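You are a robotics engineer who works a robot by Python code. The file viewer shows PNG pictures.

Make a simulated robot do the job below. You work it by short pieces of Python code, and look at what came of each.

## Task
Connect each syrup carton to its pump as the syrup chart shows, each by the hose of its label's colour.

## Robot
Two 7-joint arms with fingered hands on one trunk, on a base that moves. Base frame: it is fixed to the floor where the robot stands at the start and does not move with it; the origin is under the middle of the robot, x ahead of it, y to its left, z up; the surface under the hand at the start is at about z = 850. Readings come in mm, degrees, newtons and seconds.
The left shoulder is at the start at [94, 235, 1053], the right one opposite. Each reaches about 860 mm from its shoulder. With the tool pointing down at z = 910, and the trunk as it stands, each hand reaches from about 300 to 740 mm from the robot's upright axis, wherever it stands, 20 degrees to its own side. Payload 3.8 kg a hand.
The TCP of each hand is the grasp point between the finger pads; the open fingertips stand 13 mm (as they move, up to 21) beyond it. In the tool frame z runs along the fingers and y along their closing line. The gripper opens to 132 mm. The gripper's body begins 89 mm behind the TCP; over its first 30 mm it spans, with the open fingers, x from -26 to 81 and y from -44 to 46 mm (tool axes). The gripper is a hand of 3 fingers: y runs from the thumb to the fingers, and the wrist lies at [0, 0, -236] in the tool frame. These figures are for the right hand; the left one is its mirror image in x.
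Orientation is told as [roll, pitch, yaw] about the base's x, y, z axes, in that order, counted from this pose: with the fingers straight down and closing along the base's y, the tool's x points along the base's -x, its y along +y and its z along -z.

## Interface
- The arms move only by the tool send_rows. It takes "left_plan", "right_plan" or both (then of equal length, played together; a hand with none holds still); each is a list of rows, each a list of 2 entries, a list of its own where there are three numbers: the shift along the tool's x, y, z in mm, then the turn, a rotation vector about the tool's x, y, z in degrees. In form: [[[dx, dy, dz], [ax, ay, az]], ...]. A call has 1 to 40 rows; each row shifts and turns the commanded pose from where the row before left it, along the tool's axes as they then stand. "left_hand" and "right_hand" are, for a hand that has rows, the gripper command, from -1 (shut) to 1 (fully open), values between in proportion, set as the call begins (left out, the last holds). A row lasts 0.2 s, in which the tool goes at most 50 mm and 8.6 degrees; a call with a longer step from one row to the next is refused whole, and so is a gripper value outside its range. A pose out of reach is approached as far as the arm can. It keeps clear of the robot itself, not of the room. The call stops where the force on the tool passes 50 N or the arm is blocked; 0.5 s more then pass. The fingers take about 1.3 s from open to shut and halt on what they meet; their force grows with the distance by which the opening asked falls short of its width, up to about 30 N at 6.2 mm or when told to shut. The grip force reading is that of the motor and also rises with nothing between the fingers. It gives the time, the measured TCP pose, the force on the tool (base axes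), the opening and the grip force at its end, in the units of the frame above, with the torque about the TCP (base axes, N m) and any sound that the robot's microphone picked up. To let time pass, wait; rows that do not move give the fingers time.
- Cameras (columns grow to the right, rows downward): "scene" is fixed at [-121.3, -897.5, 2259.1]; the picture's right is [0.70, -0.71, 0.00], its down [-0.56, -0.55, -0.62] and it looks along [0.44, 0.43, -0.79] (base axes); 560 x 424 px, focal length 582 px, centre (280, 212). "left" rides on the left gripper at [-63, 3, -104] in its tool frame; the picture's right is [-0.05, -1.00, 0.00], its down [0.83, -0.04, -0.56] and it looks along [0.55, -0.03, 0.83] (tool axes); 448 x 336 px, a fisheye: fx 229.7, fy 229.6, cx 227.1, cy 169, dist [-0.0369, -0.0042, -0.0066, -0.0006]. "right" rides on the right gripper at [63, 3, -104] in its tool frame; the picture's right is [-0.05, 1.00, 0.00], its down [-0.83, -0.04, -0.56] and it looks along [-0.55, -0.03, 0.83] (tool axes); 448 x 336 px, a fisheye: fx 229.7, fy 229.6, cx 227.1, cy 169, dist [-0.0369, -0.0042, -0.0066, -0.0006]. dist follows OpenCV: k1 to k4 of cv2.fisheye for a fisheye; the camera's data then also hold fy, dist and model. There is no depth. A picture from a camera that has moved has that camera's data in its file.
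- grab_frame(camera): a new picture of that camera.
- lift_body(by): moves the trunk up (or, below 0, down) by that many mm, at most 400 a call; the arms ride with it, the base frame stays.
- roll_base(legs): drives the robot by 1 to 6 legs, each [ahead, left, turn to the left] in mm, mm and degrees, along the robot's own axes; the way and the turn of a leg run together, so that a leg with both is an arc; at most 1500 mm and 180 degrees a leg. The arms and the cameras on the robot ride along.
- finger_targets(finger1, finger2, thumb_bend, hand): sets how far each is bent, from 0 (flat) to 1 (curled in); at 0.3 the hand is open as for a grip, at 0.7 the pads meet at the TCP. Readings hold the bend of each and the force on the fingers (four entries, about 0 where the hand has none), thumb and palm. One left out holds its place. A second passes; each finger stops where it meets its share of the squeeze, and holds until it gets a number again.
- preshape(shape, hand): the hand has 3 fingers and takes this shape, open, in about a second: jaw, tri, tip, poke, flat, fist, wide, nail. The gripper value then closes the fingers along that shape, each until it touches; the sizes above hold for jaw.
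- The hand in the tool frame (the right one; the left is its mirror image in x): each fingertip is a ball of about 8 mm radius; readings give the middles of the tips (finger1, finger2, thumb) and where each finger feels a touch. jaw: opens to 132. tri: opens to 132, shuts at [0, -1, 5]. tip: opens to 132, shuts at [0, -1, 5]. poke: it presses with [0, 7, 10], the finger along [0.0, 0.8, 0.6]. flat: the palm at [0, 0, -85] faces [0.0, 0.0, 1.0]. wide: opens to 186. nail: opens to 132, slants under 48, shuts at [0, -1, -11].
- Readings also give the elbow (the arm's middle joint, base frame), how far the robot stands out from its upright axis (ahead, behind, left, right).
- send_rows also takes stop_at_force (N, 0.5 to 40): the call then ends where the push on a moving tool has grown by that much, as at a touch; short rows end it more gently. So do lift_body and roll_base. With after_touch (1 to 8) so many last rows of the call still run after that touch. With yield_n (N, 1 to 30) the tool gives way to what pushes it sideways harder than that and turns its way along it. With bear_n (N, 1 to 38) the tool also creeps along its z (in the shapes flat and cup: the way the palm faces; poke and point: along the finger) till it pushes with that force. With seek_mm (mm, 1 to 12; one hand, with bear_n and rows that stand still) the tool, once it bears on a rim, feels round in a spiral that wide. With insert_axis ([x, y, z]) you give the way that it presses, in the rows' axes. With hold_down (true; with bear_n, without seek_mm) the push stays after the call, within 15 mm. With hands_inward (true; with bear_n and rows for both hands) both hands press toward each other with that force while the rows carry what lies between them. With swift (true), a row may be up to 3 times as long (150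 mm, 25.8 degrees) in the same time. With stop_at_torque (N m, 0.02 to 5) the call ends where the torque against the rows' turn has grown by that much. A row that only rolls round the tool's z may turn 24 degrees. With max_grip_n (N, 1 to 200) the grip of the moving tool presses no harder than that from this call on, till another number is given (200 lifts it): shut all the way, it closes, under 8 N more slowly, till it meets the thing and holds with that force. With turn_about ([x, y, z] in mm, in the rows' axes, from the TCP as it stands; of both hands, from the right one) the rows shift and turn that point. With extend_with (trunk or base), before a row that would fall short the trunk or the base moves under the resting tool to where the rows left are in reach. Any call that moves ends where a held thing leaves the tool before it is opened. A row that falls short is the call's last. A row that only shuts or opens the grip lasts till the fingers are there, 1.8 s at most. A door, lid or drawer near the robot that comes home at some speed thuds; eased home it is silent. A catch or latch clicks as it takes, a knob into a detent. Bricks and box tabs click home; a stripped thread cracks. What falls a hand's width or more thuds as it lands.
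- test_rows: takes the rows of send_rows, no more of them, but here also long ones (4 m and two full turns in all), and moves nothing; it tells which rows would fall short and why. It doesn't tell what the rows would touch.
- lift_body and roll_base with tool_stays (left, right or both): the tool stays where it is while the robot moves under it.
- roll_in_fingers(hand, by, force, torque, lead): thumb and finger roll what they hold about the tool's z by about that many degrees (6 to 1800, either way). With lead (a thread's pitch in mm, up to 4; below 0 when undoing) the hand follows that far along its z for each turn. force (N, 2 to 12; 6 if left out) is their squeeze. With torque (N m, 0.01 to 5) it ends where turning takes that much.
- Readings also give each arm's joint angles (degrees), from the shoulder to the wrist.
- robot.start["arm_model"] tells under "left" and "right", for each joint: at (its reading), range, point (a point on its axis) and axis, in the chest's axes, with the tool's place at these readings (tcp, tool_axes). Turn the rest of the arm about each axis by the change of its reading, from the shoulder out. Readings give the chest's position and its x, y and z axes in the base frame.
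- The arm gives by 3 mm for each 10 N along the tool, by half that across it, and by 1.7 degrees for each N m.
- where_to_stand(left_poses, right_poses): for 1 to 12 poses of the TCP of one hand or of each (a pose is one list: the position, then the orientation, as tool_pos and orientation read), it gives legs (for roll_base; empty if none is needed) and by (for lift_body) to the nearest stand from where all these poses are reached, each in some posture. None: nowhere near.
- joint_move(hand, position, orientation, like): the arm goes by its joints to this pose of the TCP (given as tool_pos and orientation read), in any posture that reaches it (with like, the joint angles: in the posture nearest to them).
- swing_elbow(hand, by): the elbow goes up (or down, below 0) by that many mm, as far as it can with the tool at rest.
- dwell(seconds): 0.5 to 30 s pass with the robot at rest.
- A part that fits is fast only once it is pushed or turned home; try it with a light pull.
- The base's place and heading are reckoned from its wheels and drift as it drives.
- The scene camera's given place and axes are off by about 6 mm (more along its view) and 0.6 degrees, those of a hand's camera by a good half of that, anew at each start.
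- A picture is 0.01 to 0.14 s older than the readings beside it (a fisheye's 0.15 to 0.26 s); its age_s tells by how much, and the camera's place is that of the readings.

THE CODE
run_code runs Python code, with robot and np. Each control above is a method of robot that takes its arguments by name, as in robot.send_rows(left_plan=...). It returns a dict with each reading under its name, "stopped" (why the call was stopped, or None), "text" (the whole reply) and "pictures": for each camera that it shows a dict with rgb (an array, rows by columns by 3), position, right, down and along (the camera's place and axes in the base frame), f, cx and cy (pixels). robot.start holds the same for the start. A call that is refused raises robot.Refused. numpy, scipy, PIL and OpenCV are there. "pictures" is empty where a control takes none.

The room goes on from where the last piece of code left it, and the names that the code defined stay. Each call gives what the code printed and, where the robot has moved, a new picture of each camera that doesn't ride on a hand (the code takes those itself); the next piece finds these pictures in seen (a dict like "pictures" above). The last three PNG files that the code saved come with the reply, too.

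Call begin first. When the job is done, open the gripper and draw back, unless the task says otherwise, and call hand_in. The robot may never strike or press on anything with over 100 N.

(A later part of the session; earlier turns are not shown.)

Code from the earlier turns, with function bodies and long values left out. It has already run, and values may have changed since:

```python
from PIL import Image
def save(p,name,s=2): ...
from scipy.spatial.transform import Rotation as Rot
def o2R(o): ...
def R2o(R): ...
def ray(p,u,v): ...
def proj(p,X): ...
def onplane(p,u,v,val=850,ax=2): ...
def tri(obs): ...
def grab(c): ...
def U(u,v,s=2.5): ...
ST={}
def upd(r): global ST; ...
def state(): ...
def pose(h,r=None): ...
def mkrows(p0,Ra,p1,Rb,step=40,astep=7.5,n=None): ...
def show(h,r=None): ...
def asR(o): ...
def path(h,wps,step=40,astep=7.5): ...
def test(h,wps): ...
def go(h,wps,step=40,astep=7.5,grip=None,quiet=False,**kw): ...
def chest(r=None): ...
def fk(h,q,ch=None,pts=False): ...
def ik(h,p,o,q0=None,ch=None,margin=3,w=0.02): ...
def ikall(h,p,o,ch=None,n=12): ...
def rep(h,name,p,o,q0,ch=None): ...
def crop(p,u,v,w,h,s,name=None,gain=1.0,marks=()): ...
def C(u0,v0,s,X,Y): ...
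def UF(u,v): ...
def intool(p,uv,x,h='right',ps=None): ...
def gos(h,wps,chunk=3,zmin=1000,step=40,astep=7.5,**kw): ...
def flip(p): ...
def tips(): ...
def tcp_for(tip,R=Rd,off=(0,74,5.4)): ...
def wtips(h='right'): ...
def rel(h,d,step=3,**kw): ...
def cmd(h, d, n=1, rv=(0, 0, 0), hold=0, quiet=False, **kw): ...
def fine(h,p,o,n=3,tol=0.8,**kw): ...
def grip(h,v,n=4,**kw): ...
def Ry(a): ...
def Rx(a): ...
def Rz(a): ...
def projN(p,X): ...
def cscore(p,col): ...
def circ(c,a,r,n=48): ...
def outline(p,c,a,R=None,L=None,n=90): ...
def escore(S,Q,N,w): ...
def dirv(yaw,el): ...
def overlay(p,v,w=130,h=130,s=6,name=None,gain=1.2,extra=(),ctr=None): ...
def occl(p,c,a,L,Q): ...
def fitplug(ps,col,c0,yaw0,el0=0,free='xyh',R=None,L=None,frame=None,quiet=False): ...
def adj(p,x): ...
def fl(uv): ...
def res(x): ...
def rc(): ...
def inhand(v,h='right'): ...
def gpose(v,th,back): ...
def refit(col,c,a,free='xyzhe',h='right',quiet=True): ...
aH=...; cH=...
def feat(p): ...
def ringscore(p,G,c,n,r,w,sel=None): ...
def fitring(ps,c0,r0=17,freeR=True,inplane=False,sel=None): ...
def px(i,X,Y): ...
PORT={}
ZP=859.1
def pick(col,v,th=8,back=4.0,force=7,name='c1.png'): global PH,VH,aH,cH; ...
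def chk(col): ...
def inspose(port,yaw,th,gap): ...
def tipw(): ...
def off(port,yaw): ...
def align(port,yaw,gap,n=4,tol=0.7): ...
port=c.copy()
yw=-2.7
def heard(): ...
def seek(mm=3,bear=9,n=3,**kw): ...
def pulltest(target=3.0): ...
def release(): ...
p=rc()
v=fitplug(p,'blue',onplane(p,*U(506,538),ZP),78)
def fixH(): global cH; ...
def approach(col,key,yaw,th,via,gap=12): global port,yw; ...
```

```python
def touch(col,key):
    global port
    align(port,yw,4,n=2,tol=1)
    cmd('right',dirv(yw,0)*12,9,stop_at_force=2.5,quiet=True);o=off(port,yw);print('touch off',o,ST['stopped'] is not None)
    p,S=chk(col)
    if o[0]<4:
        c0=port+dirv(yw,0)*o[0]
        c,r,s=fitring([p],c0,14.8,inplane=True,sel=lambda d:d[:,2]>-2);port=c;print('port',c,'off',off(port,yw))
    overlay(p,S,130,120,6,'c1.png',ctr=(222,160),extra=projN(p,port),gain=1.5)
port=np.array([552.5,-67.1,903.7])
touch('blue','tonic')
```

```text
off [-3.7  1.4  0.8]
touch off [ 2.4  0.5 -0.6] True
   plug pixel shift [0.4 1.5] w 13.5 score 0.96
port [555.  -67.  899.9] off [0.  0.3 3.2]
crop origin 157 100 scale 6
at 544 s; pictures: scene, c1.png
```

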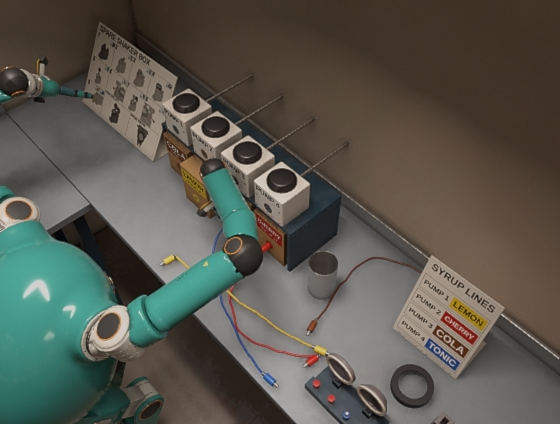

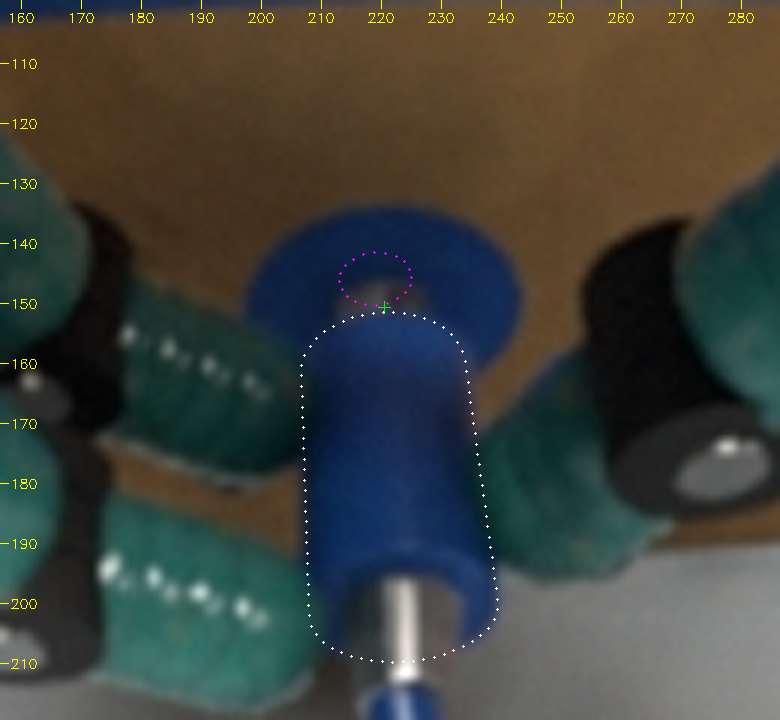

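```python
def pushhome(maxf=19,n=12):
    cmd('right',[0,0,0],1,hold=1,max_grip_n=11,right_hand=-1,quiet=True);g=11
    for i in range(n):
        f=-np.array(ST.get('right_mean force') or ST['right_wrist_force'])@dirv(yw,0)
        if f>4 and g<18: cmd('right',[0,0,0],1,hold=1,max_grip_n=18,right_hand=-1,quiet=True);g=18
        cmd('right',dirv(yw,0)*2,3,hold=2,stop_at_force=10,quiet=True)
        F=np.array(ST.get('right_mean force') or ST['right_wrist_force']);f=-F@dirv(yw,0)
        print('  off',off(port,yw),'F',F,'ori',ST['right_orientation'],'fing',ST['right_finger forces'][:5],ST['stopped'] or '');heard()
        if 'snap' in ST['text']: return True
        if f>maxf or ST['stopped']:break
    return False
port=np.array([551.5,-67.1,903.5])
snap=pushhome();print(snap)
p=rc();crop(p,222,165,130,120,6,'c1.png',1.8)
```

```text
off [ 5.6  1.6 -0. ] F [-4.2 -1.2 -0.1] ori [-0.1, -7.8, -3.1] fing [6.0, 3.4, 0.0, 0.1, 10.3] 
  off [ 6.6  0.7 -0.3] F [-4.5 -0.8 -0.1] ori [-0.1, -7.8, -3.1] fing [8.6, 6.7, 0.0, 0.1, 15.8] 
  off [ 7.   1.1 -0.6] F [-9.1 -1.6 -0. ] ori [-0.1, -7.4, -3.0] fing [9.2, 6.6, 0.1, 0.0, 16.7] 
  off [ 7.5  0.9 -0.6] F [-10.7  -0.9   0.6] ori [-0.1, -7.4, -3.0] fing [9.3, 6.8, 0.0, 0.0, 16.7] 
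  off [10.   0.   0.3] F [-13.5  -1.   -0.9] ori [-0.2, -7.2, -2.8] fing [9.4, 6.6, 0.0, 0.0, 16.7] 
  off [ 9.6 -0.5 -0.8] F [-14.9  -1.3  -0.2] ori [-0.2, -7.1, -2.8] fing [9.3, 7.0, 0.0, 0.0, 16.7] 
  off [11.2  0.8  0.2] F [-16.4  -1.1  -0.4] ori [-0.2, -7.1, -2.8] fing [9.3, 6.9, 0.1, 0.1, 16.6] 
  off [14.4 -1.1 -0.2] F [-12.6  -1.2   0.3] ori [-0.2, -7.2, -2.8] fing [8.6, 7.8, 0.0, 0.0, 17.0] 
['heard: snap']
True
crop origin 157 105 scale 6
at 555 s; pictures: scene, c1.png
```

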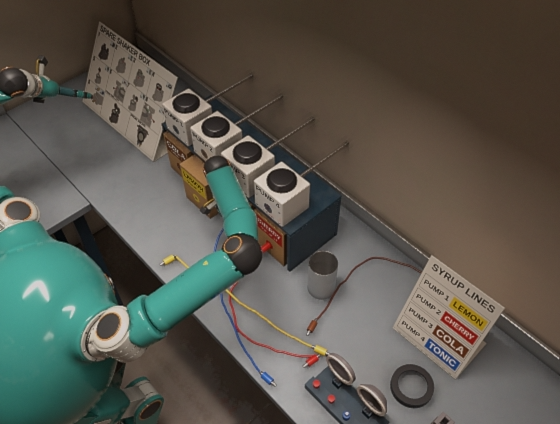

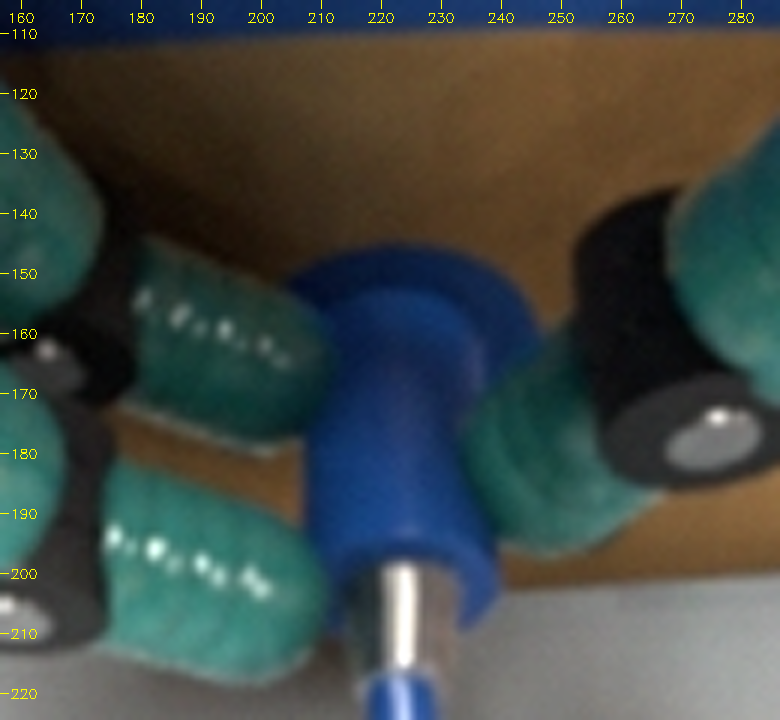

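```python
f=pulltest()
release()
p=rc();crop(p,224,200,160,140,4,'c1.png',1.3)
gos('right',[([420,-60,1010],[0,-8,40]),([370,-50,990],[0,-4,120])],zmin=1000)
p=rc();save(p,'right.png',2.5)
```

```text
pull -9.7 N depth 14.2;  pull -5.9 N depth 14.0;  pull -2.3 N depth 13.0;  pull -0.8 N depth 13.0;  pull 1.4 N depth 12.7;  pull 3.3 N depth 12.6;
right t 564.4 pos [531.8, -64.9, 908.4] ori [0.0, -7.8, -3.1] F [0.0, -0.6, -0.3] M [0.01, -0.05, 0.0] w 32.8 gf 0.0 J [136.3, 53.2, -94.6, 93.3, 103.9, -78.7, -20.5] elb [348.6, -322.1, 1173.3]  
   tips [[11.4, 23.9, 4.9], [-12.1, 24.3, 5.0], [0.4, -24.8, 4.7]] [0.0, 0.0, 0.0, 0.0, 0.0, 0.0]
right t 567.5 pos [498.4, -63.3, 952.0] ori [-0.1, -7.9, -3.1] F [0.0, -0.7, 0.7] M [-0.02, 0.0, 0.0] w 32.8 gf 0.0 J [141.8, 56.1, -93.1, 98.5, 107.9, -82.3, -17.2] elb [332.6, -330.4, 1201.8]  
   mean F None fing [0.0, 0.1, 0.1, 0.0, 0.1, 0.0] 
crop origin 144 130 scale 4
right t 573.6 pos [370.2, -52.0, 992.6] ori [-0.1, -4.0, 120.0] F [-0.6, -0.3, 0.7] M [0.01, -0.01, -0.01] w 32.8 gf 0.0 J [134.6, 60.5, -71.5, 114.3, 118.2, -92.6, -124.1] elb [330.7, -358.2, 1181.0]
at 574 s; pictures: scene, c1.png, right.png
```

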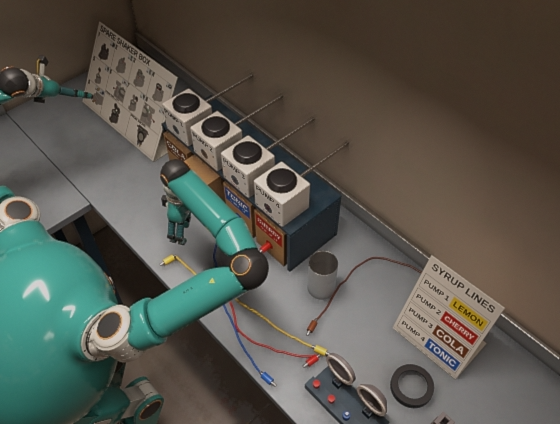

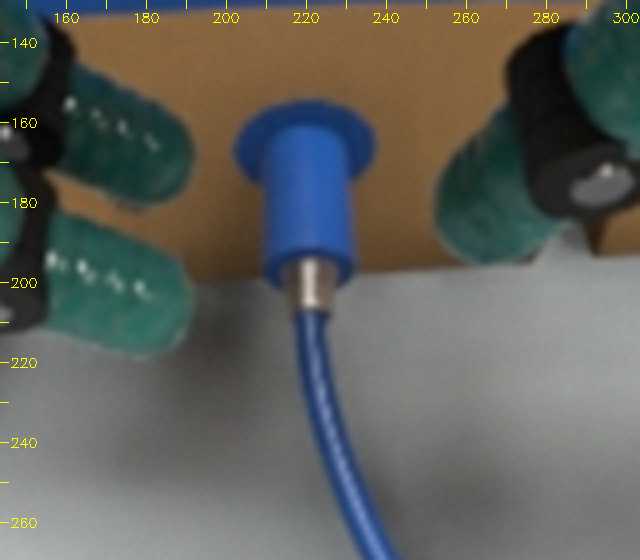

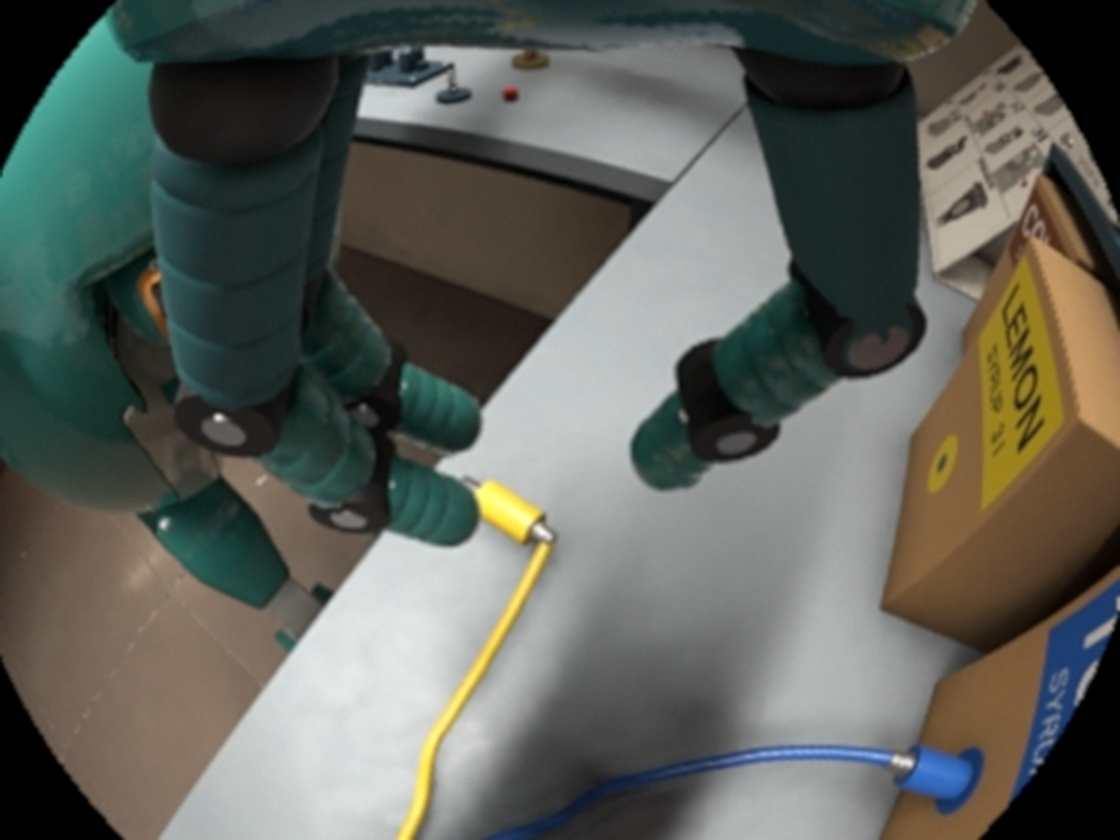

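```python
v=fitplug(p,'yellow',onplane(p,*U(510,512),ZP),170)
for yy in [v['h'],165,155]:
    rep('right',str(yy),v['c']+[4,0,7],[0,-8,yy],ST['right_joint angles'])
test('right',[(v['c']+[4,0,60],[0,-8,v['h']]),(v['c']+[4,0,7],[0,-8,v['h']])])
```

```text
fit yellow [323.3 -10.5 859.1] yaw 169.7 el 0.0 R 8.55 L 30.0 score 2.88
right 169.67524708492618 [ 121.   49.  -75.  120.  106.  -86. -163.] err 0.0 elb [ 369. -315. 1106.]
right 165 [ 121.   49.  -75.  120.  106.  -85. -158.] err 0.0 elb [ 368. -318. 1107.]
right 155 [ 122.   51.  -76.  121.  106.  -83. -148.] err 0.0 elb [ 366. -323. 1110.]
every row is in reach
right fingertips at the last pose, as now bent (base frame): [[333.0, -35.0, 859.0], [310.0, -31.0, 863.0], [330.0, 15.0, 862.0]]
at 574 s; pictures: scene
```

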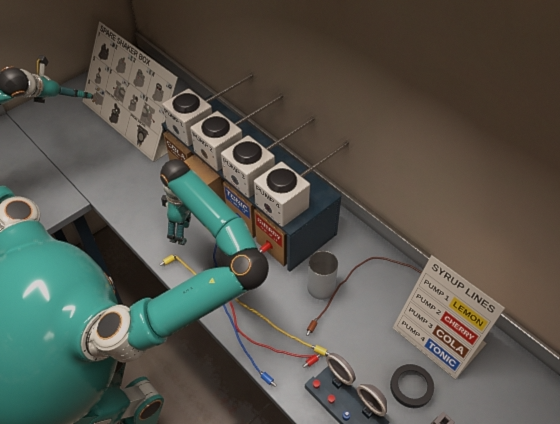

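```python
grip('right',-0.47)
gos('right',[(v['c']+[4,0,60],[0,-8,v['h']])],zmin=1000)
p=rc();v=fitplug(p,'yellow',v['c'],v['h'])
ok_=pick('yellow',v,th=8,back=3.5)
```

```text
right t 574.5 pos [370.5, -52.2, 992.8] ori [-0.1, -4.2, 119.9] F [-0.2, -0.1, 0.4] M [-0.02, 0.0, 0.0] w 34.8 gf 0.0 J [134.6, 60.5, -71.5, 114.2, 118.2, -92.7, -124.0] elb [327.7, -360.4, 1183.0]  
   tips [[11.8, 25.7, 4.8], [-11.9, 24.5, 5.3], [-0.3, -26.2, 4.2]] [0.0, 0.0, 0.0, 0.0, 0.1, 0.0]
right t 577.2 pos [326.1, -10.0, 918.8] ori [-0.4, -8.0, 170.1] F [1.0, 0.3, 0.7] M [0.02, -0.01, 0.0] w 34.8 gf 0.0 J [125.4, 49.7, -69.3, 118.0, 113.1, -90.9, -162.7] elb [365.7, -312.7, 1127.2]  
fit yellow [325.8 -12.6 859.1] yaw 171.0 el 0.0 R 8.55 L 30.0 score 2.80
right t 579.4 pos [329.5, -13.5, 886.9] ori [-0.1, -8.0, 170.9] F [0.6, -0.3, 0.5] M [-0.05, 0.01, -0.02] w 34.8 gf 0.1 J [121.2, 49.5, -71.6, 119.1, 108.5, -88.8, -164.3] elb [370.3, -320.2, 1111.8]  
fit yellow [325.2 -11.5 859.1] yaw 171.1 el 0.0 R 8.55 L 30.0 score 2.63
right t 580.4 pos [330.0, -12.5, 871.0] ori [-0.1, -8.1, 170.9] F [-0.1, -0.3, -0.3] M [0.02, 0.01, -0.01] w 34.8 gf 0.0 J [119.5, 48.9, -72.6, 119.7, 106.2, -87.7, -163.8] elb [369.1, -315.8, 1101.8]  
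right t 582.4 pos [329.3, -9.7, 866.4] ori [-0.1, -8.0, 170.9] F [0.3, -0.2, 0.5] M [-0.03, -0.02, 0.02] w 35.2 gf 0.0 J [119.1, 48.3, -72.9, 119.7, 105.5, -87.4, -163.5] elb [369.7, -314.3, 1097.8] STOP stopped in row 6 (right hand): the force on the tool changed by as much as was asked; the commanded pose now lies on the row's line, as far along as the tool got
fit yellow [324.3 -12.2 859.1] yaw 170.4 el 0.0 R 8.55 L 30.0 score 2.61
  in tool: c [-3.5  3.2  8. ] a [-0.99, -0.009, 0.141] tilt 8.1 side -0.5
crop origin 154 128 scale 4
right t 585.6 pos [328.9, -16.2, 865.7] ori [0.0, -8.0, 170.9] F [-0.5, -0.8, 2.6] M [-0.03, -0.01, -0.04] w 35.1 gf 0.0 J [118.8, 49.2, -72.7, 120.2, 105.5, -87.7, -163.9] elb [370.3, -317.5, 1097.4] STOP stopped in row 4 (right hand): the force on the tool changed by as much as was asked; the commanded pose now lies on the row's line, as far along as the tool got
fit yellow [326.  -13.  859.1] yaw 170.9 el 0.0 R 8.55 L 30.0 score 2.73
  in tool: c [-2.5 -2.7  7. ] a [-0.99, -0.001, 0.139] tilt 8.0 side -0.0
crop origin 162 125 scale 4
right t 587.5 pos [328.8, -16.4, 865.6] ori [0.0, -7.9, 171.2] F [1.6, 0.0, 0.5] M [0.01, 0.04, -0.02] w 13.5 gf 7.0 J [118.8, 49.1, -72.6, 120.2, 105.5, -87.8, -164.1] elb [372.1, -315.9, 1098.8]  
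   tips [[13.0, 13.8, 4.7], [-12.3, 13.6, 6.2], [0.8, -16.3, 4.1]] [2.6, 3.2, 0.0, 0.1, 6.1, 0.1]
fit yellow [324.7 -15.3 859.1] yaw 172.8 el 0.0 R 8.55 L 30.0 score 2.25
  in tool: c [-3.3 -0.5  7. ] a [-0.99, 0.028, 0.137] tilt 7.9 side 1.6
crop origin 158 127 scale 4
at 588 s; pictures: scene, c1.png
```

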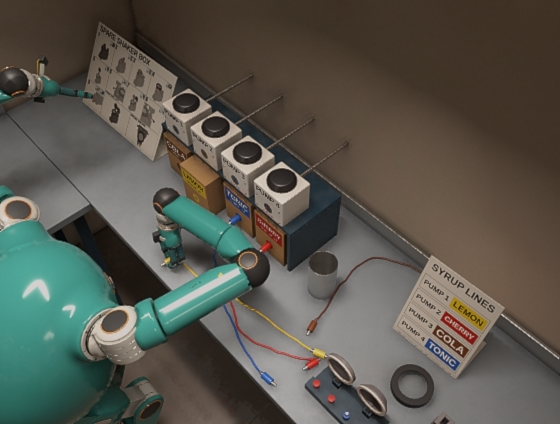

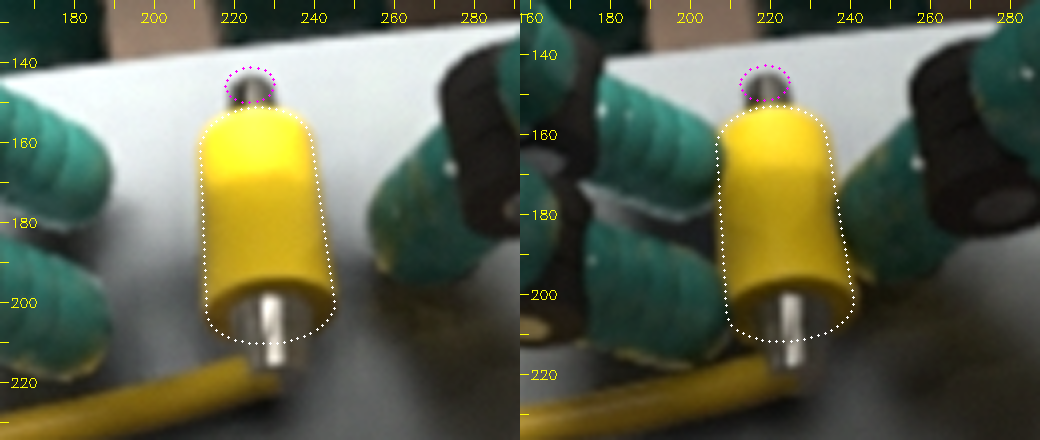

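```python
fixH()
cmd('right',[5,3,25],4,quiet=True);chk('yellow')
approach('yellow','lemon',-2.0,8,[([360,30,900],[0,-8,110]),([400,65,905],[0,-8,50])])
```

```text
cH [-3.1 -0.5  6.8]
   plug pixel shift [-0.   0.5] w 13.4 score 2.70
right t 598.3 pos [441.3, 80.8, 909.4] ori [-0.2, -8.0, -1.9] F [0.0, 1.2, -0.2] M [-0.02, -0.01, -0.01] w 13.4 gf 6.6 J [138.3, 33.7, -87.6, 94.3, 102.8, -81.6, 0.4] elb [364.8, -210.6, 1178.7]  
   plug pixel shift [0.3 1.8] w 13.4 score 1.52
right t 599.8 pos [465.5, 81.8, 907.3] ori [0.2, -8.3, -1.8] F [-0.5, -0.2, -0.6] M [-0.01, 0.0, 0.0] w 13.4 gf 6.8 J [137.3, 33.0, -88.5, 89.4, 102.3, -81.0, -4.1] elb [365.5, -209.1, 1174.3]  
   plug pixel shift [0.3 1.5] w 13.4 score 1.35
port now [511.8  78.7 901.8] was [511.9  79.2 901. ] 1.41
off [-13.4   1.9  -0.6]
crop origin 123 99 scale 5
at 600 s; pictures: scene, c1.png
```

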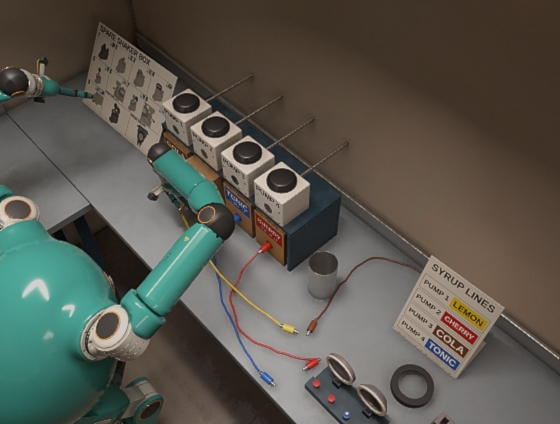

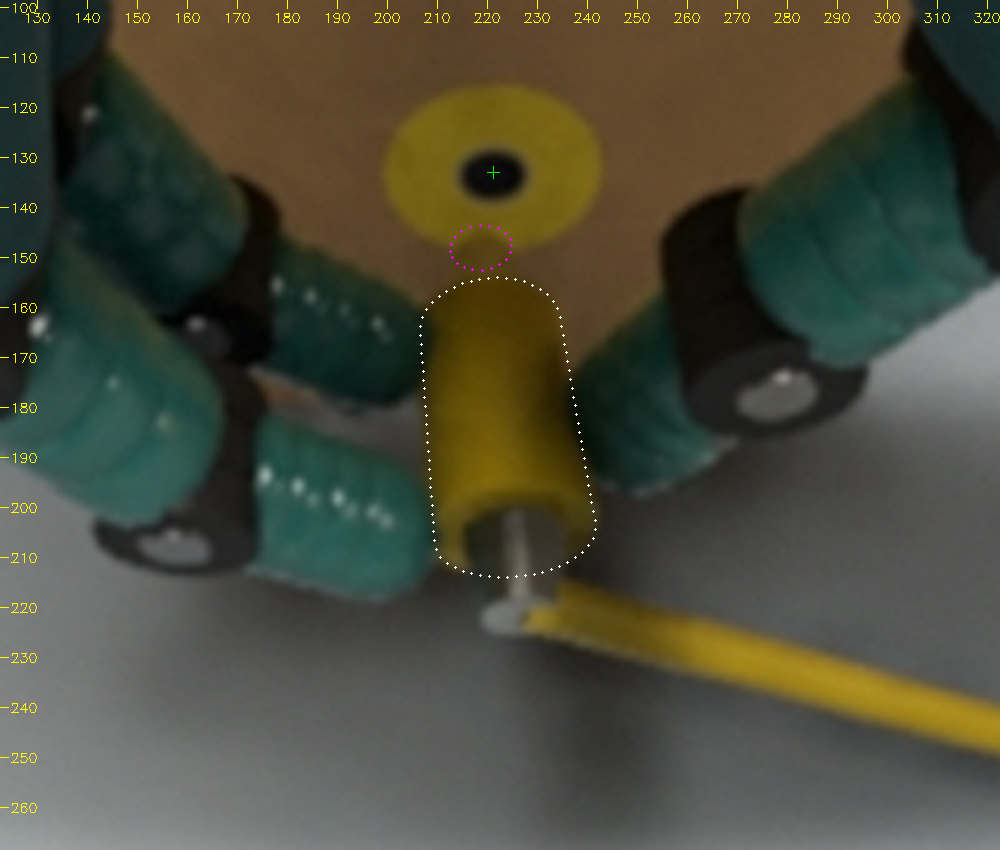

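```python
cH=cH+np.array([0.3,0,1.0])
def touch(col):
    align(port,yw,4,n=2,tol=1)
    cmd('right',dirv(yw,0)*12,9,stop_at_force=2.5,quiet=True);o=off(port,yw);print('touch off',o,ST['stopped'] is not None)
    p,S=chk(col)
    c,r,s=fitring([p],port,14.8,inplane=True,sel=lambda d:d[:,2]>-2);print('ring now',c,'off to it',off(c,yw))
    overlay(p,S,130,120,6,'c1.png',ctr=(222,160),extra=projN(p,c),gain=1.5)
touch('yellow')
```

```text
off [-2.9 -1.   2.3]
touch off [6.  0.1 2.4] True
   plug pixel shift [0.4 3.2] w 13.0 score 1.14
ring now [511.9  79.3 902.9] off to it [ 5.9 -0.5  1.3]
crop origin 157 100 scale 6
at 604 s; pictures: scene, c1.png
```

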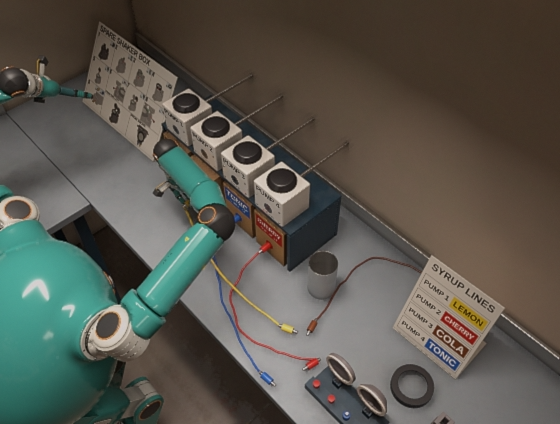

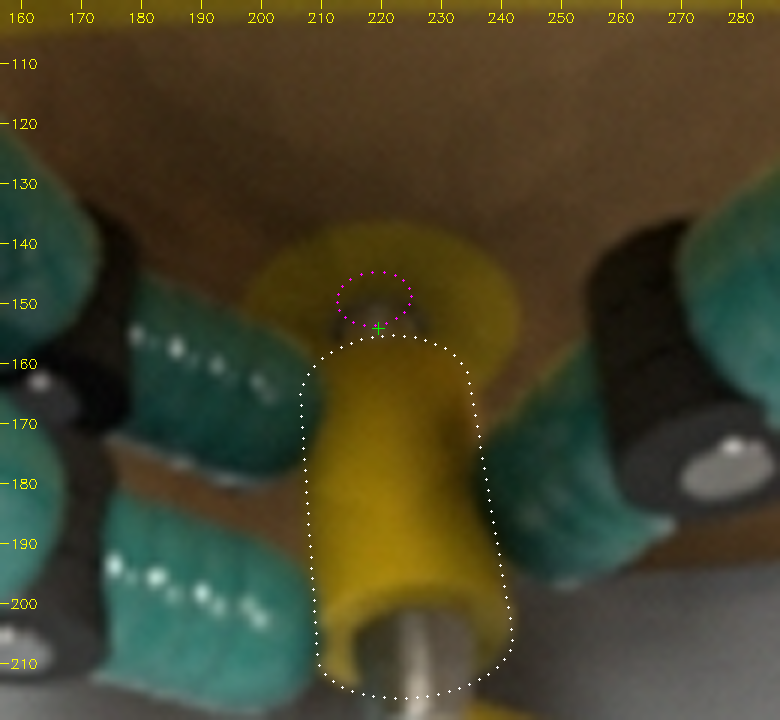

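```python
S_before=grab('scene')
cmd('right',[0,0,-2],2,hold=2)
snap=pushhome(n=6);print(snap)
p=rc();crop(p,222,165,200,160,5,'c1.png',1.8)
```

```text
right t 604.9 pos [484.8, 79.6, 909.1] ori [0.2, -8.4, -1.9] F [-0.9, -0.1, 0.0] M [0.02, -0.05, 0.04] w 13.4 gf 6.9 J [136.5, 32.6, -88.2, 85.7, 102.0, -81.7, -7.4] elb [370.5, -209.3, 1167.8]  
   mean F [-0.43, 0.32, 0.08] fing [2.8, 3.4, 0.0, 0.0, 5.6, 0.0] 
  off [ 7.8 -1.5 -0.7] F [-3.4  0.1  1.3] ori [0.2, -8.3, -1.9] fing [5.0, 4.3, 0.0, 0.0, 8.8] 
  off [10.2 -0.4 -0.5] F [-4.   0.2  1.4] ori [0.3, -8.2, -1.9] fing [5.2, 4.5, 0.1, 0.1, 8.6] 
  off [10.7  1.  -1.1] F [-5.4 -0.2  1.7] ori [0.3, -8.2, -1.9] fing [5.4, 4.3, 0.1, 0.1, 9.5] 
  off [11.6  0.9  0.1] F [-8.  -0.2  2.2] ori [0.2, -8.2, -1.9] fing [8.0, 7.7, 0.1, 0.0, 15.5] 
  off [13.8  0.7 -0.3] F [-10.2  -0.2   2.1] ori [0.2, -8.1, -1.9] fing [8.3, 7.3, 0.0, 0.1, 15.2] 
  off [15.6  0.3 -0.2] F [-9.   0.2  2.6] ori [0.1, -7.8, -2.0] fing [8.2, 8.1, 0.0, 0.0, 14.9] 
False
crop origin 122 85 scale 5
at 613 s; pictures: scene, c1.png
```

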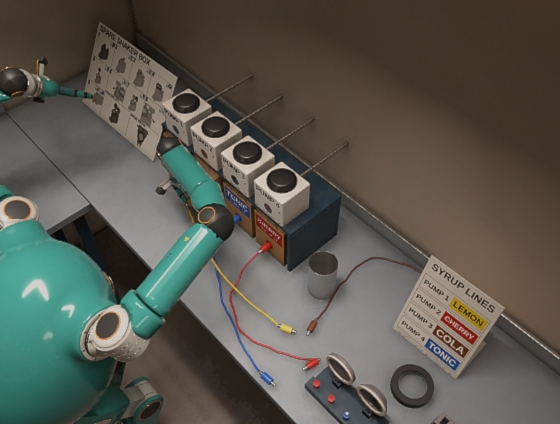

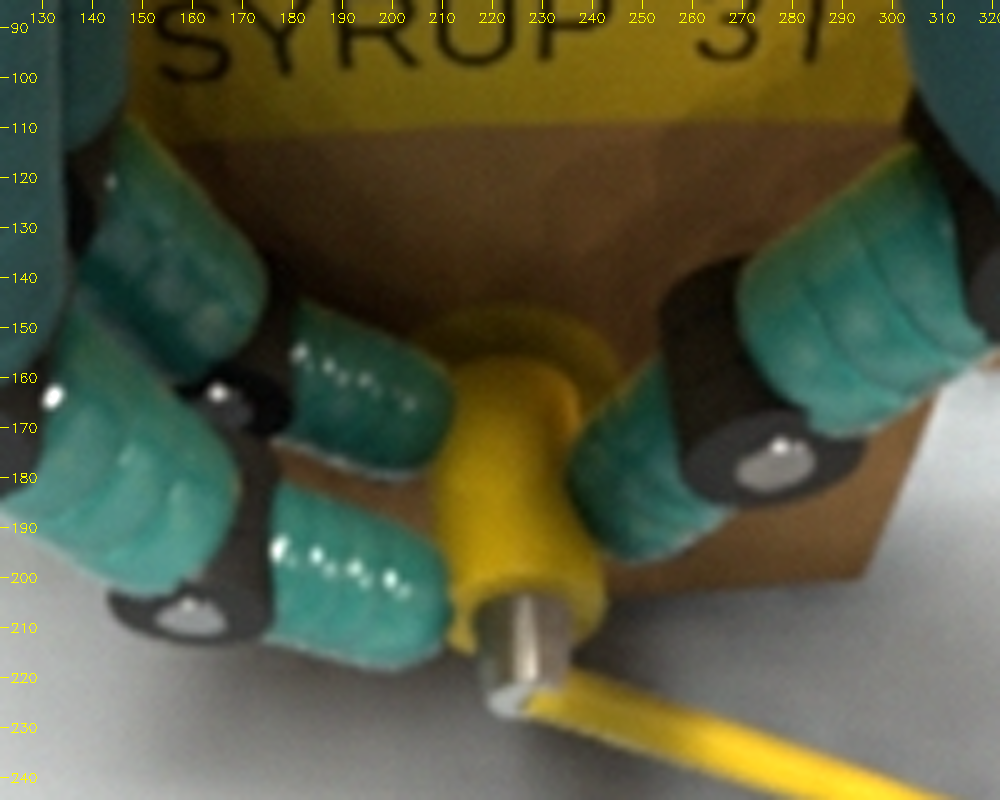

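```python
print('corner',onplane(p,*C(122,85,5,862,577),850.5),'edge',onplane(p,*C(122,85,5,650,593),850.5))
print(wtips(),[l for l in ST['text'].split('\n') if 'touch' in l])
print(ST['text'])
```

```text
corner [510.9  19.4 850.5] edge [512.4  55.3 850.5]
[[483.8  91.7 902.2]
 [507.8  90.5 906.3]
 [494.5  64.2 905.1]] ['right_touch: [[12.1, 7.9, 5.9], [-11.9, 6.8, 8.0], [0.8, -8.4, 5.8]]']
time_s: 613.3
left_tool_pos: [395.6, 481.8, 1149.5]
left_orientation: [-0.2, -45.1, 29.6]
left_wrist_force: [0.1, -0.7, 0.3]
left_mean force: [0.29, 0.05, -0.15]
left_moment: [0.0, -0.03, 0.01]
left_grip_width: 131.9
left_finger_force: 0.0
left_shape: jaw
left_bend: [0.3, 0.3, 0.3]
left_finger forces: [0.1, 0.0, 0.0, 0.1, 0.0, 0.0]
left_fingertips: [[-11.6, 74.4, 4.0], [11.8, 74.0, 5.7], [-0.1, -74.6, 4.1]]
left_joint angles: [100.8, 128.6, -33.4, 121.5, -86.2, 89.4, -32.1]
left_elbow: [21.1, 540.0, 1186.9]
right_tool_pos: [494.6, 79.3, 909.0]
right_orientation: [0.1, -7.8, -2.0]
right_wrist_force: [-9.0, 0.4, 2.1]
right_mean force: [-8.99, 0.18, 2.64]
right_moment: [0.0, 0.03, -0.03]
right_grip_width: 12.3
right_finger_force: 18.2
right_shape: jaw
right_bend: [0.67, 0.68, 0.66]
right_finger forces: [8.2, 8.1, 0.0, 0.0, 14.9, 0.0]
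right_fingertips: [[12.0, 12.0, 5.2], [-12.3, 11.6, 4.4], [0.1, -15.1, 3.9]]
right_touch: [[12.1, 7.9, 5.9], [-11.9, 6.8, 8.0], [0.8, -8.4, 5.8]]
right_joint angles: [135.9, 31.8, -88.0, 82.5, 102.3, -82.3, -9.6]
right_elbow: [369.9, -204.0, 1165.2]
right joints allow a turn about the tool's z of: [210.0, -160.0]
trunk travel left (down, up): [-353.0, 128.0]
robot x, y, heading: [-29.9, 14.1, -0.4]
stands out: [543.0, 280.0, 605.0, 301.0]
chest position: [17.5, 13.3, 1052.4]
chest axes: [[0.8767, -0.0055, -0.481], [0.0063, 1.0, 0.0], [0.4809, -0.003, 0.8767]]
stops so far: 1
at 613 s; pictures: none, as the robot has not moved
```

```python
pA=p
for i in range(2):
    cmd('right',dirv(yw,0)*2,3,hold=2,stop_at_force=10,quiet=True)
    print(off(port,yw),ST['right_mean force'],ST['right_finger forces'],ST['right_touch'],ST['right_grip_width']);heard()
    if 'snap' in ST['text']:break
p=rc();a=crop(pA,240,175,130,120,4.5,None,1.8);b=crop(p,240,175,130,120,4.5,None,1.8);Image.fromarray(np.hstack([a,b])).save('c1.png')
```

```text
[15.5  0.9  0.9] [-12.82, -0.69, 2.29] [8.1, 11.2, 0.0, 0.1, 15.7, 0.0] [[12.5, 6.8, 5.4], [-12.4, 8.1, 7.1], [0.2, -10.0, 5.9]] 12.3
['heard: snap']
crop origin 175 115 scale 4.5
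crop origin 175 115 scale 4.5
at 615 s; pictures: scene, c1.png
```

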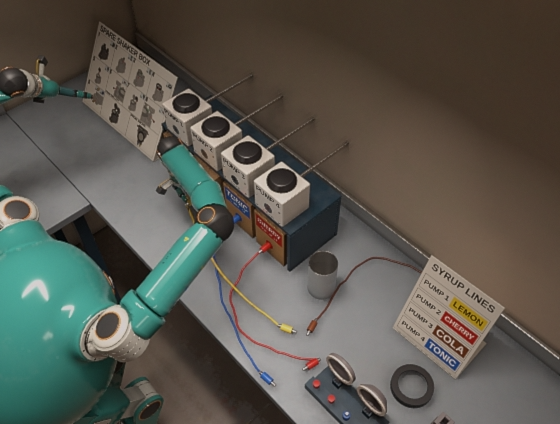

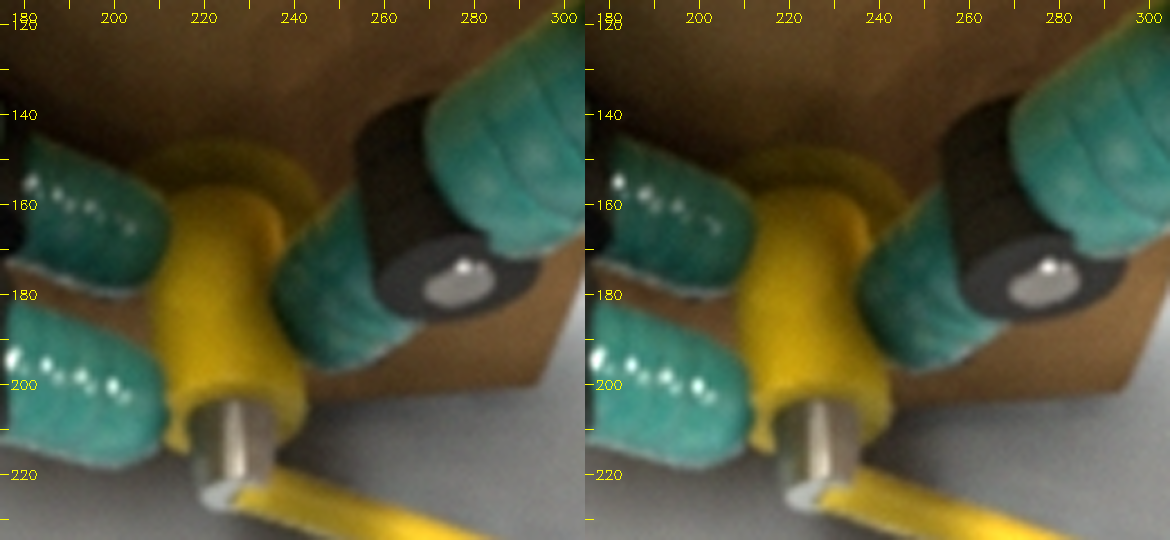

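```python
f=pulltest()
release()
p=rc();crop(p,224,200,160,140,4,'c1.png',1.3)
gos('right',[([430,170,1000],[0,-12,0])],zmin=1000)
S=grab('scene');crop(S,295,280,300,220,3.8,'c2.png',1.3)
```

```text
pull -8.6 N depth 15.3;  pull -5.4 N depth 15.1;  pull -2.5 N depth 15.0;  pull 2.4 N depth 15.1;  pull 4.6 N depth 14.9;
right t 623.0 pos [493.7, 78.8, 909.6] ori [0.2, -8.3, -2.3] F [-0.7, 1.1, -0.6] M [0.0, 0.02, 0.06] w 33.9 gf 0.0 J [135.9, 32.1, -87.8, 83.4, 101.6, -82.2, -8.8] elb [372.0, -205.6, 1165.5]  
   tips [[12.0, 24.5, 5.4], [-11.3, 25.9, 4.7], [0.5, -25.8, 4.0]] [0.0, 0.6, 0.0, 0.0, 0.1, 0.1]
right t 626.1 pos [459.7, 79.2, 952.4] ori [0.2, -8.4, -2.3] F [0.0, -0.4, 0.5] M [-0.01, 0.04, 0.0] w 33.1 gf 0.1 J [139.7, 34.1, -84.4, 88.5, 104.6, -86.1, -4.5] elb [363.8, -211.2, 1188.0]  
   mean F None fing [0.1, 0.0, 0.0, 0.1, 0.0, 0.0] 
crop origin 144 130 scale 4
right t 627.2 pos [431.9, 169.2, 998.1] ori [-0.2, -11.4, 0.0] F [0.3, 0.3, 0.4] M [-0.02, -0.02, 0.02] w 32.7 gf 0.1 J [147.2, 19.7, -81.6, 74.2, 106.4, -90.2, -4.4] elb [338.2, -123.7, 1209.3]  
crop origin 145 170 scale 3.8
at 627 s; pictures: scene, c1.png, c2.png
```

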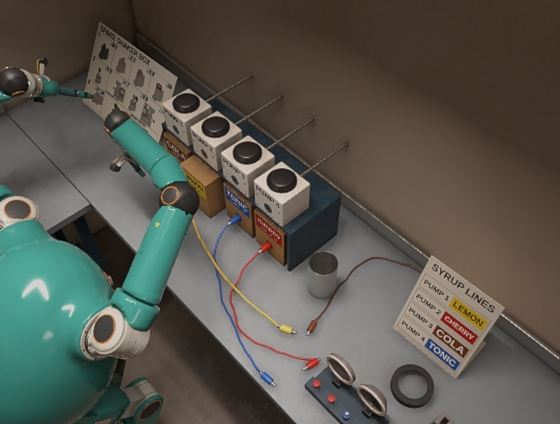

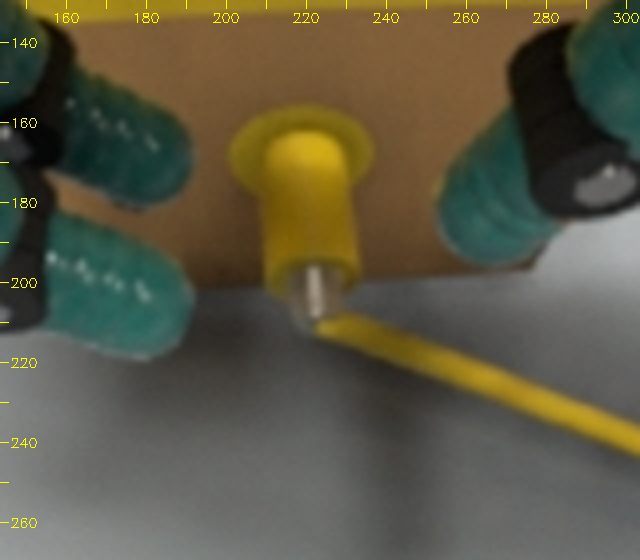

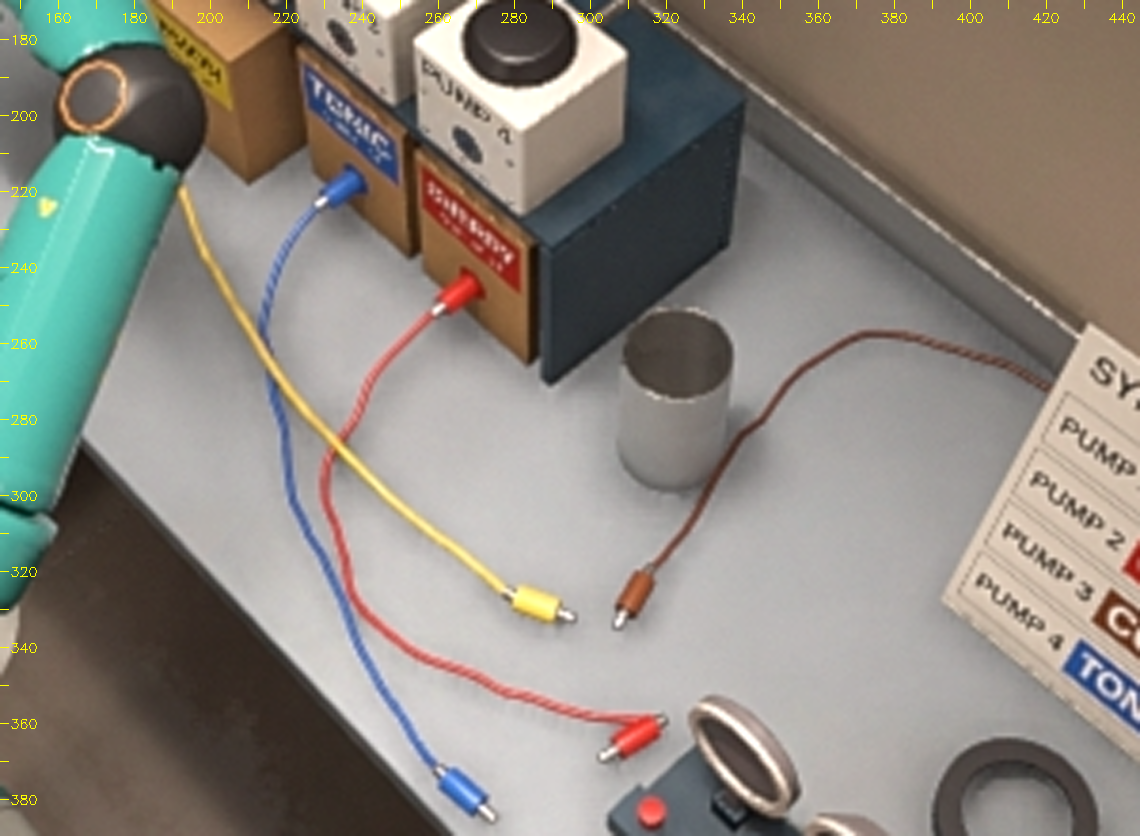

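```python
gos('right',[([400,-150,1050],[0,-15,-30]),([410,-400,1030],[0,-10,-110]),([440,-462,950],[0,-8,-178])],zmin=1000,chunk=5)
grip('right',-0.45)
p=rc();save(p,'right.png',2.5)
wpL=[([448,-460,866],[0,-8,-178]),([425,-480,930],[0,-8,-160]),([400,-500,1020],[0,-15,-100]),([410,-510,1150],[0,-35,-60]),([420,-510,1300],[0,-60,-45]),([420,-490,1420],[0,-80,-40])]
test('right',wpL[:4])
q=np.array(ST['right_joint angles'])
for pp,o in wpL+[([400,-300,1420],[0,-80,-10]),([370,-100,1420],[0,-80,20]),([370,-50,1350],[0,-70,25]),([400,60,1200],[0,-45,25]),([440,150,1050],[0,-25,15]),([510,217,910],[0,-8,-5]),([535,215,910],[0,-8,-5])]:
    q,e=ik('right',np.array(pp,float),o,q);print(pp,np.round(q),round(e,1),fk('right',q,None,True)[2][3])
```

```text
right t 636.1 pos [442.3, -460.6, 950.5] ori [-0.3, -7.7, -177.8] F [-0.4, -0.5, 0.0] M [-0.03, 0.04, 0.02] w 32.7 gf 0.0 J [136.2, 98.9, -101.6, 87.1, 108.9, -100.6, 102.4] elb [179.7, -506.2, 1160.5]  
right t 637.1 pos [442.3, -460.3, 950.9] ori [0.0, -7.6, -177.7] F [-0.6, 0.3, 0.1] M [-0.01, -0.02, 0.02] w 36.0 gf 0.0 J [136.3, 98.9, -101.5, 87.2, 108.8, -100.6, 102.3] elb [179.7, -506.2, 1160.5]  
   tips [[12.8, 26.3, 4.6], [-11.7, 25.8, 4.9], [0.0, -26.5, 3.7]] [0.0, 0.0, 0.1, 0.0, 0.1, 0.0]
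right hand would fall short: row 18, 19, 20, 21 (row 18: joint 1, 6 at its end (1 is at the shoulder); short by 17.0 mm and 6.0 degrees; another posture of the arm reaches the last pose; with extend_with the robot looks for a place from which the rows are in reach)
right fingertips at the last pose, as now bent (base frame): [[430.0, -492.0, 1138.0], [439.0, -509.0, 1151.0], [388.0, -527.0, 1145.0]]
[448, -460, 866] [ 128.   98. -106.   90.  108.  -87.  103.] 0.0 [ 189.4 -508.2 1145.2]
[425, -480, 930] [ 134.  103. -102.   92.  105.  -99.   85.] 0.0 [ 161.  -516.7 1152.8]
[400, -500, 1020] [ 157.  107. -110.   98.   95. -112.   28.] 0.0 [ 135.  -520.2 1164.6]
[410, -510, 1150] [ 49. 138.  -4.  98. 103. -90. -17.] 0.0 [  58.8 -455.4 1271.2]
[420, -510, 1300] [ 59. 143.   0.  97.  92. -82. -32.] 0.0 [  20.8 -442.5 1281.3]
[420, -490, 1420] [ 58. 144.   9.  92.  80. -75. -35.] 0.0 [  16.4 -434.  1288. ]
[400, -300, 1420] [ 61. 143.  25. 102.  98. -70. -38.] 0.0 [   5.3 -435.6 1284.7]
[370, -100, 1420] [ 43. 144.  53. 102. 110. -58. -39.] 0.0 [  46.6 -412.9 1305.9]
[370, -50, 1350] [ 29. 144.  67. 106. 110. -62. -36.] 0.0 [  86.5 -404.2 1308.7]
[400, 60, 1200] [ -7. 144.  90. 117. 104. -58. -28.] 70.0 [ 188.9 -397.9 1272.5]
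[440, 150, 1050] [-29. 144.  90. 123.  96. -45. -18.] 166.9 [ 240.6 -405.  1219. ]
[510, 217, 910] [-50. 144.  90. 121.  90. -36.  -3.] 266.0 [ 268.2 -418.7 1153.7]
[535, 215, 910] [-51. 144.  90. 119.  89. -35.  -5.] 271.5 [ 268.8 -419.3 1151. ]
at 637 s; pictures: scene, right.png
```

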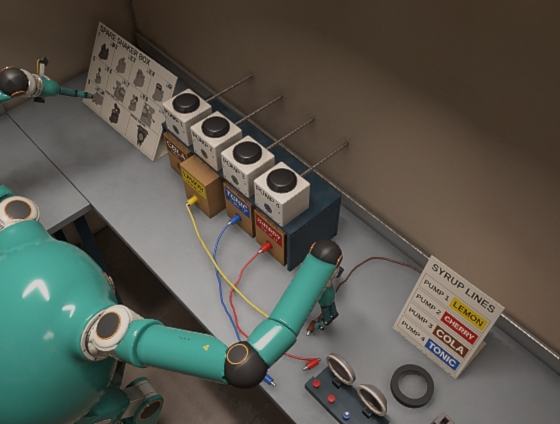

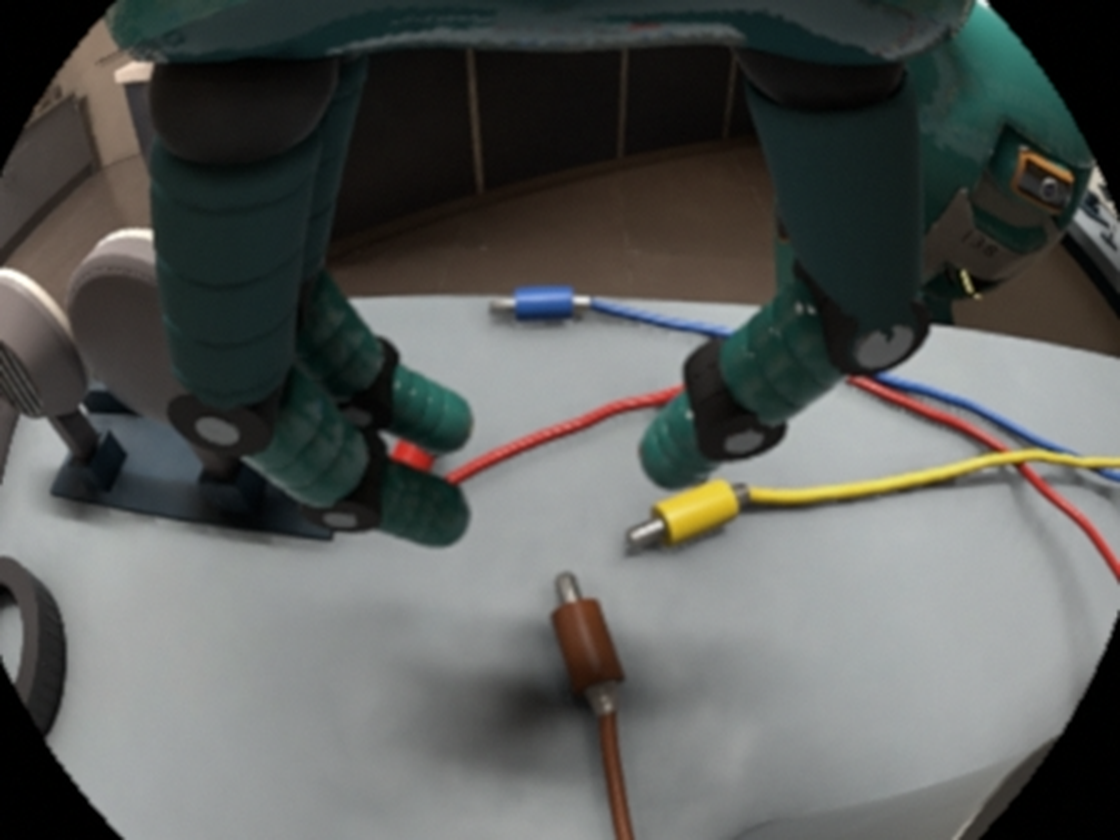

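```python
def simpath(wps,q,ch,verbose=True):
    p0,R0_=fk('right',q,ch)
    for pp,o in wps:
        R1_=asR(o);pp=np.array(pp,float);rv=Rot.from_matrix(R0_.T@R1_).as_rotvec();n=int(max(2,np.linalg.norm(pp-p0)/50,np.degrees(np.linalg.norm(rv))/12));em=0
        for s in np.linspace(0,1,n+1)[1:]:
            q,e=ik('right',p0+(pp-p0)*s,R0_@Rot.from_rotvec(rv*s).as_matrix(),q,ch);em=max(em,e)
        p0,R0_=pp,R1_
        if verbose:print(pp,np.round(q),'err %.0f'%em,'elb',np.round(fk('right',q,ch,True)[2][3]))
    return q
c,Cx=chest()
for dx,dy in [(-70,-230)]:
    ch=(c+[dx,dy,0],Cx)
    q0,e=ik('right',np.array([448,-460,866.]),[0,-8,-178],[120,70,-80,100,100,-90,110],ch);print(q0,e)
    simpath([([425,-480,930],[0,-8,-160]),([410,-500,1020],[0,-15,-100]),([420,-500,1150],[0,-40,-50]),([430,-500,1300],[0,-70,-25]),([430,-480,1420],[0,-90,-10]),([400,-380,1420],[0,-90,10]),([380,-280,1420],[0,-90,30]),([400,-200,1250],[0,-60,30]),([430,-100,1050],[0,-25,15])],q0,ch)
```

```text
[117.8  68.9 -83.   88.  105.9 -92.2 132.4] 0.0030701896610100293
[ 425. -480.  930.] [ 123.   74.  -80.   92.  108. -100.  116.] err 0 elb [ 229. -661. 1140.]
[ 410. -500. 1020.] [ 137.   74.  -85.   95.  105. -112.   59.] err 0 elb [ 216. -650. 1190.]
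[ 420. -500. 1150.] [ 162.   73.  -97.  104.   91. -112.   12.] err 0 elb [ 171. -633. 1267.]
[ 430. -500. 1300.] [ 167.   81.  -85.  113.   66. -104.  -15.] err 0 elb [ 134. -665. 1265.]
[ 430. -480. 1420.] [167.  84. -77. 110.  56. -87. -28.] err 0 elb [ 121. -679. 1259.]
[ 400. -380. 1420.] [166.  83. -71. 113.  66. -76. -28.] err 0 elb [ 125. -672. 1264.]
[ 380. -280. 1420.] [163.  78. -68. 112.  73. -60. -30.] err 0 elb [ 145. -654. 1268.]
[ 400. -200. 1250.] [159.  64. -74. 110.  87. -71. -28.] err 0 elb [ 195. -587. 1281.]
[ 430. -100. 1050.] [150.  31. -84.  81.  99. -82. -22.] err 0 elb [ 265. -416. 1239.]
at 637 s; pictures: none, as the robot has not moved
```

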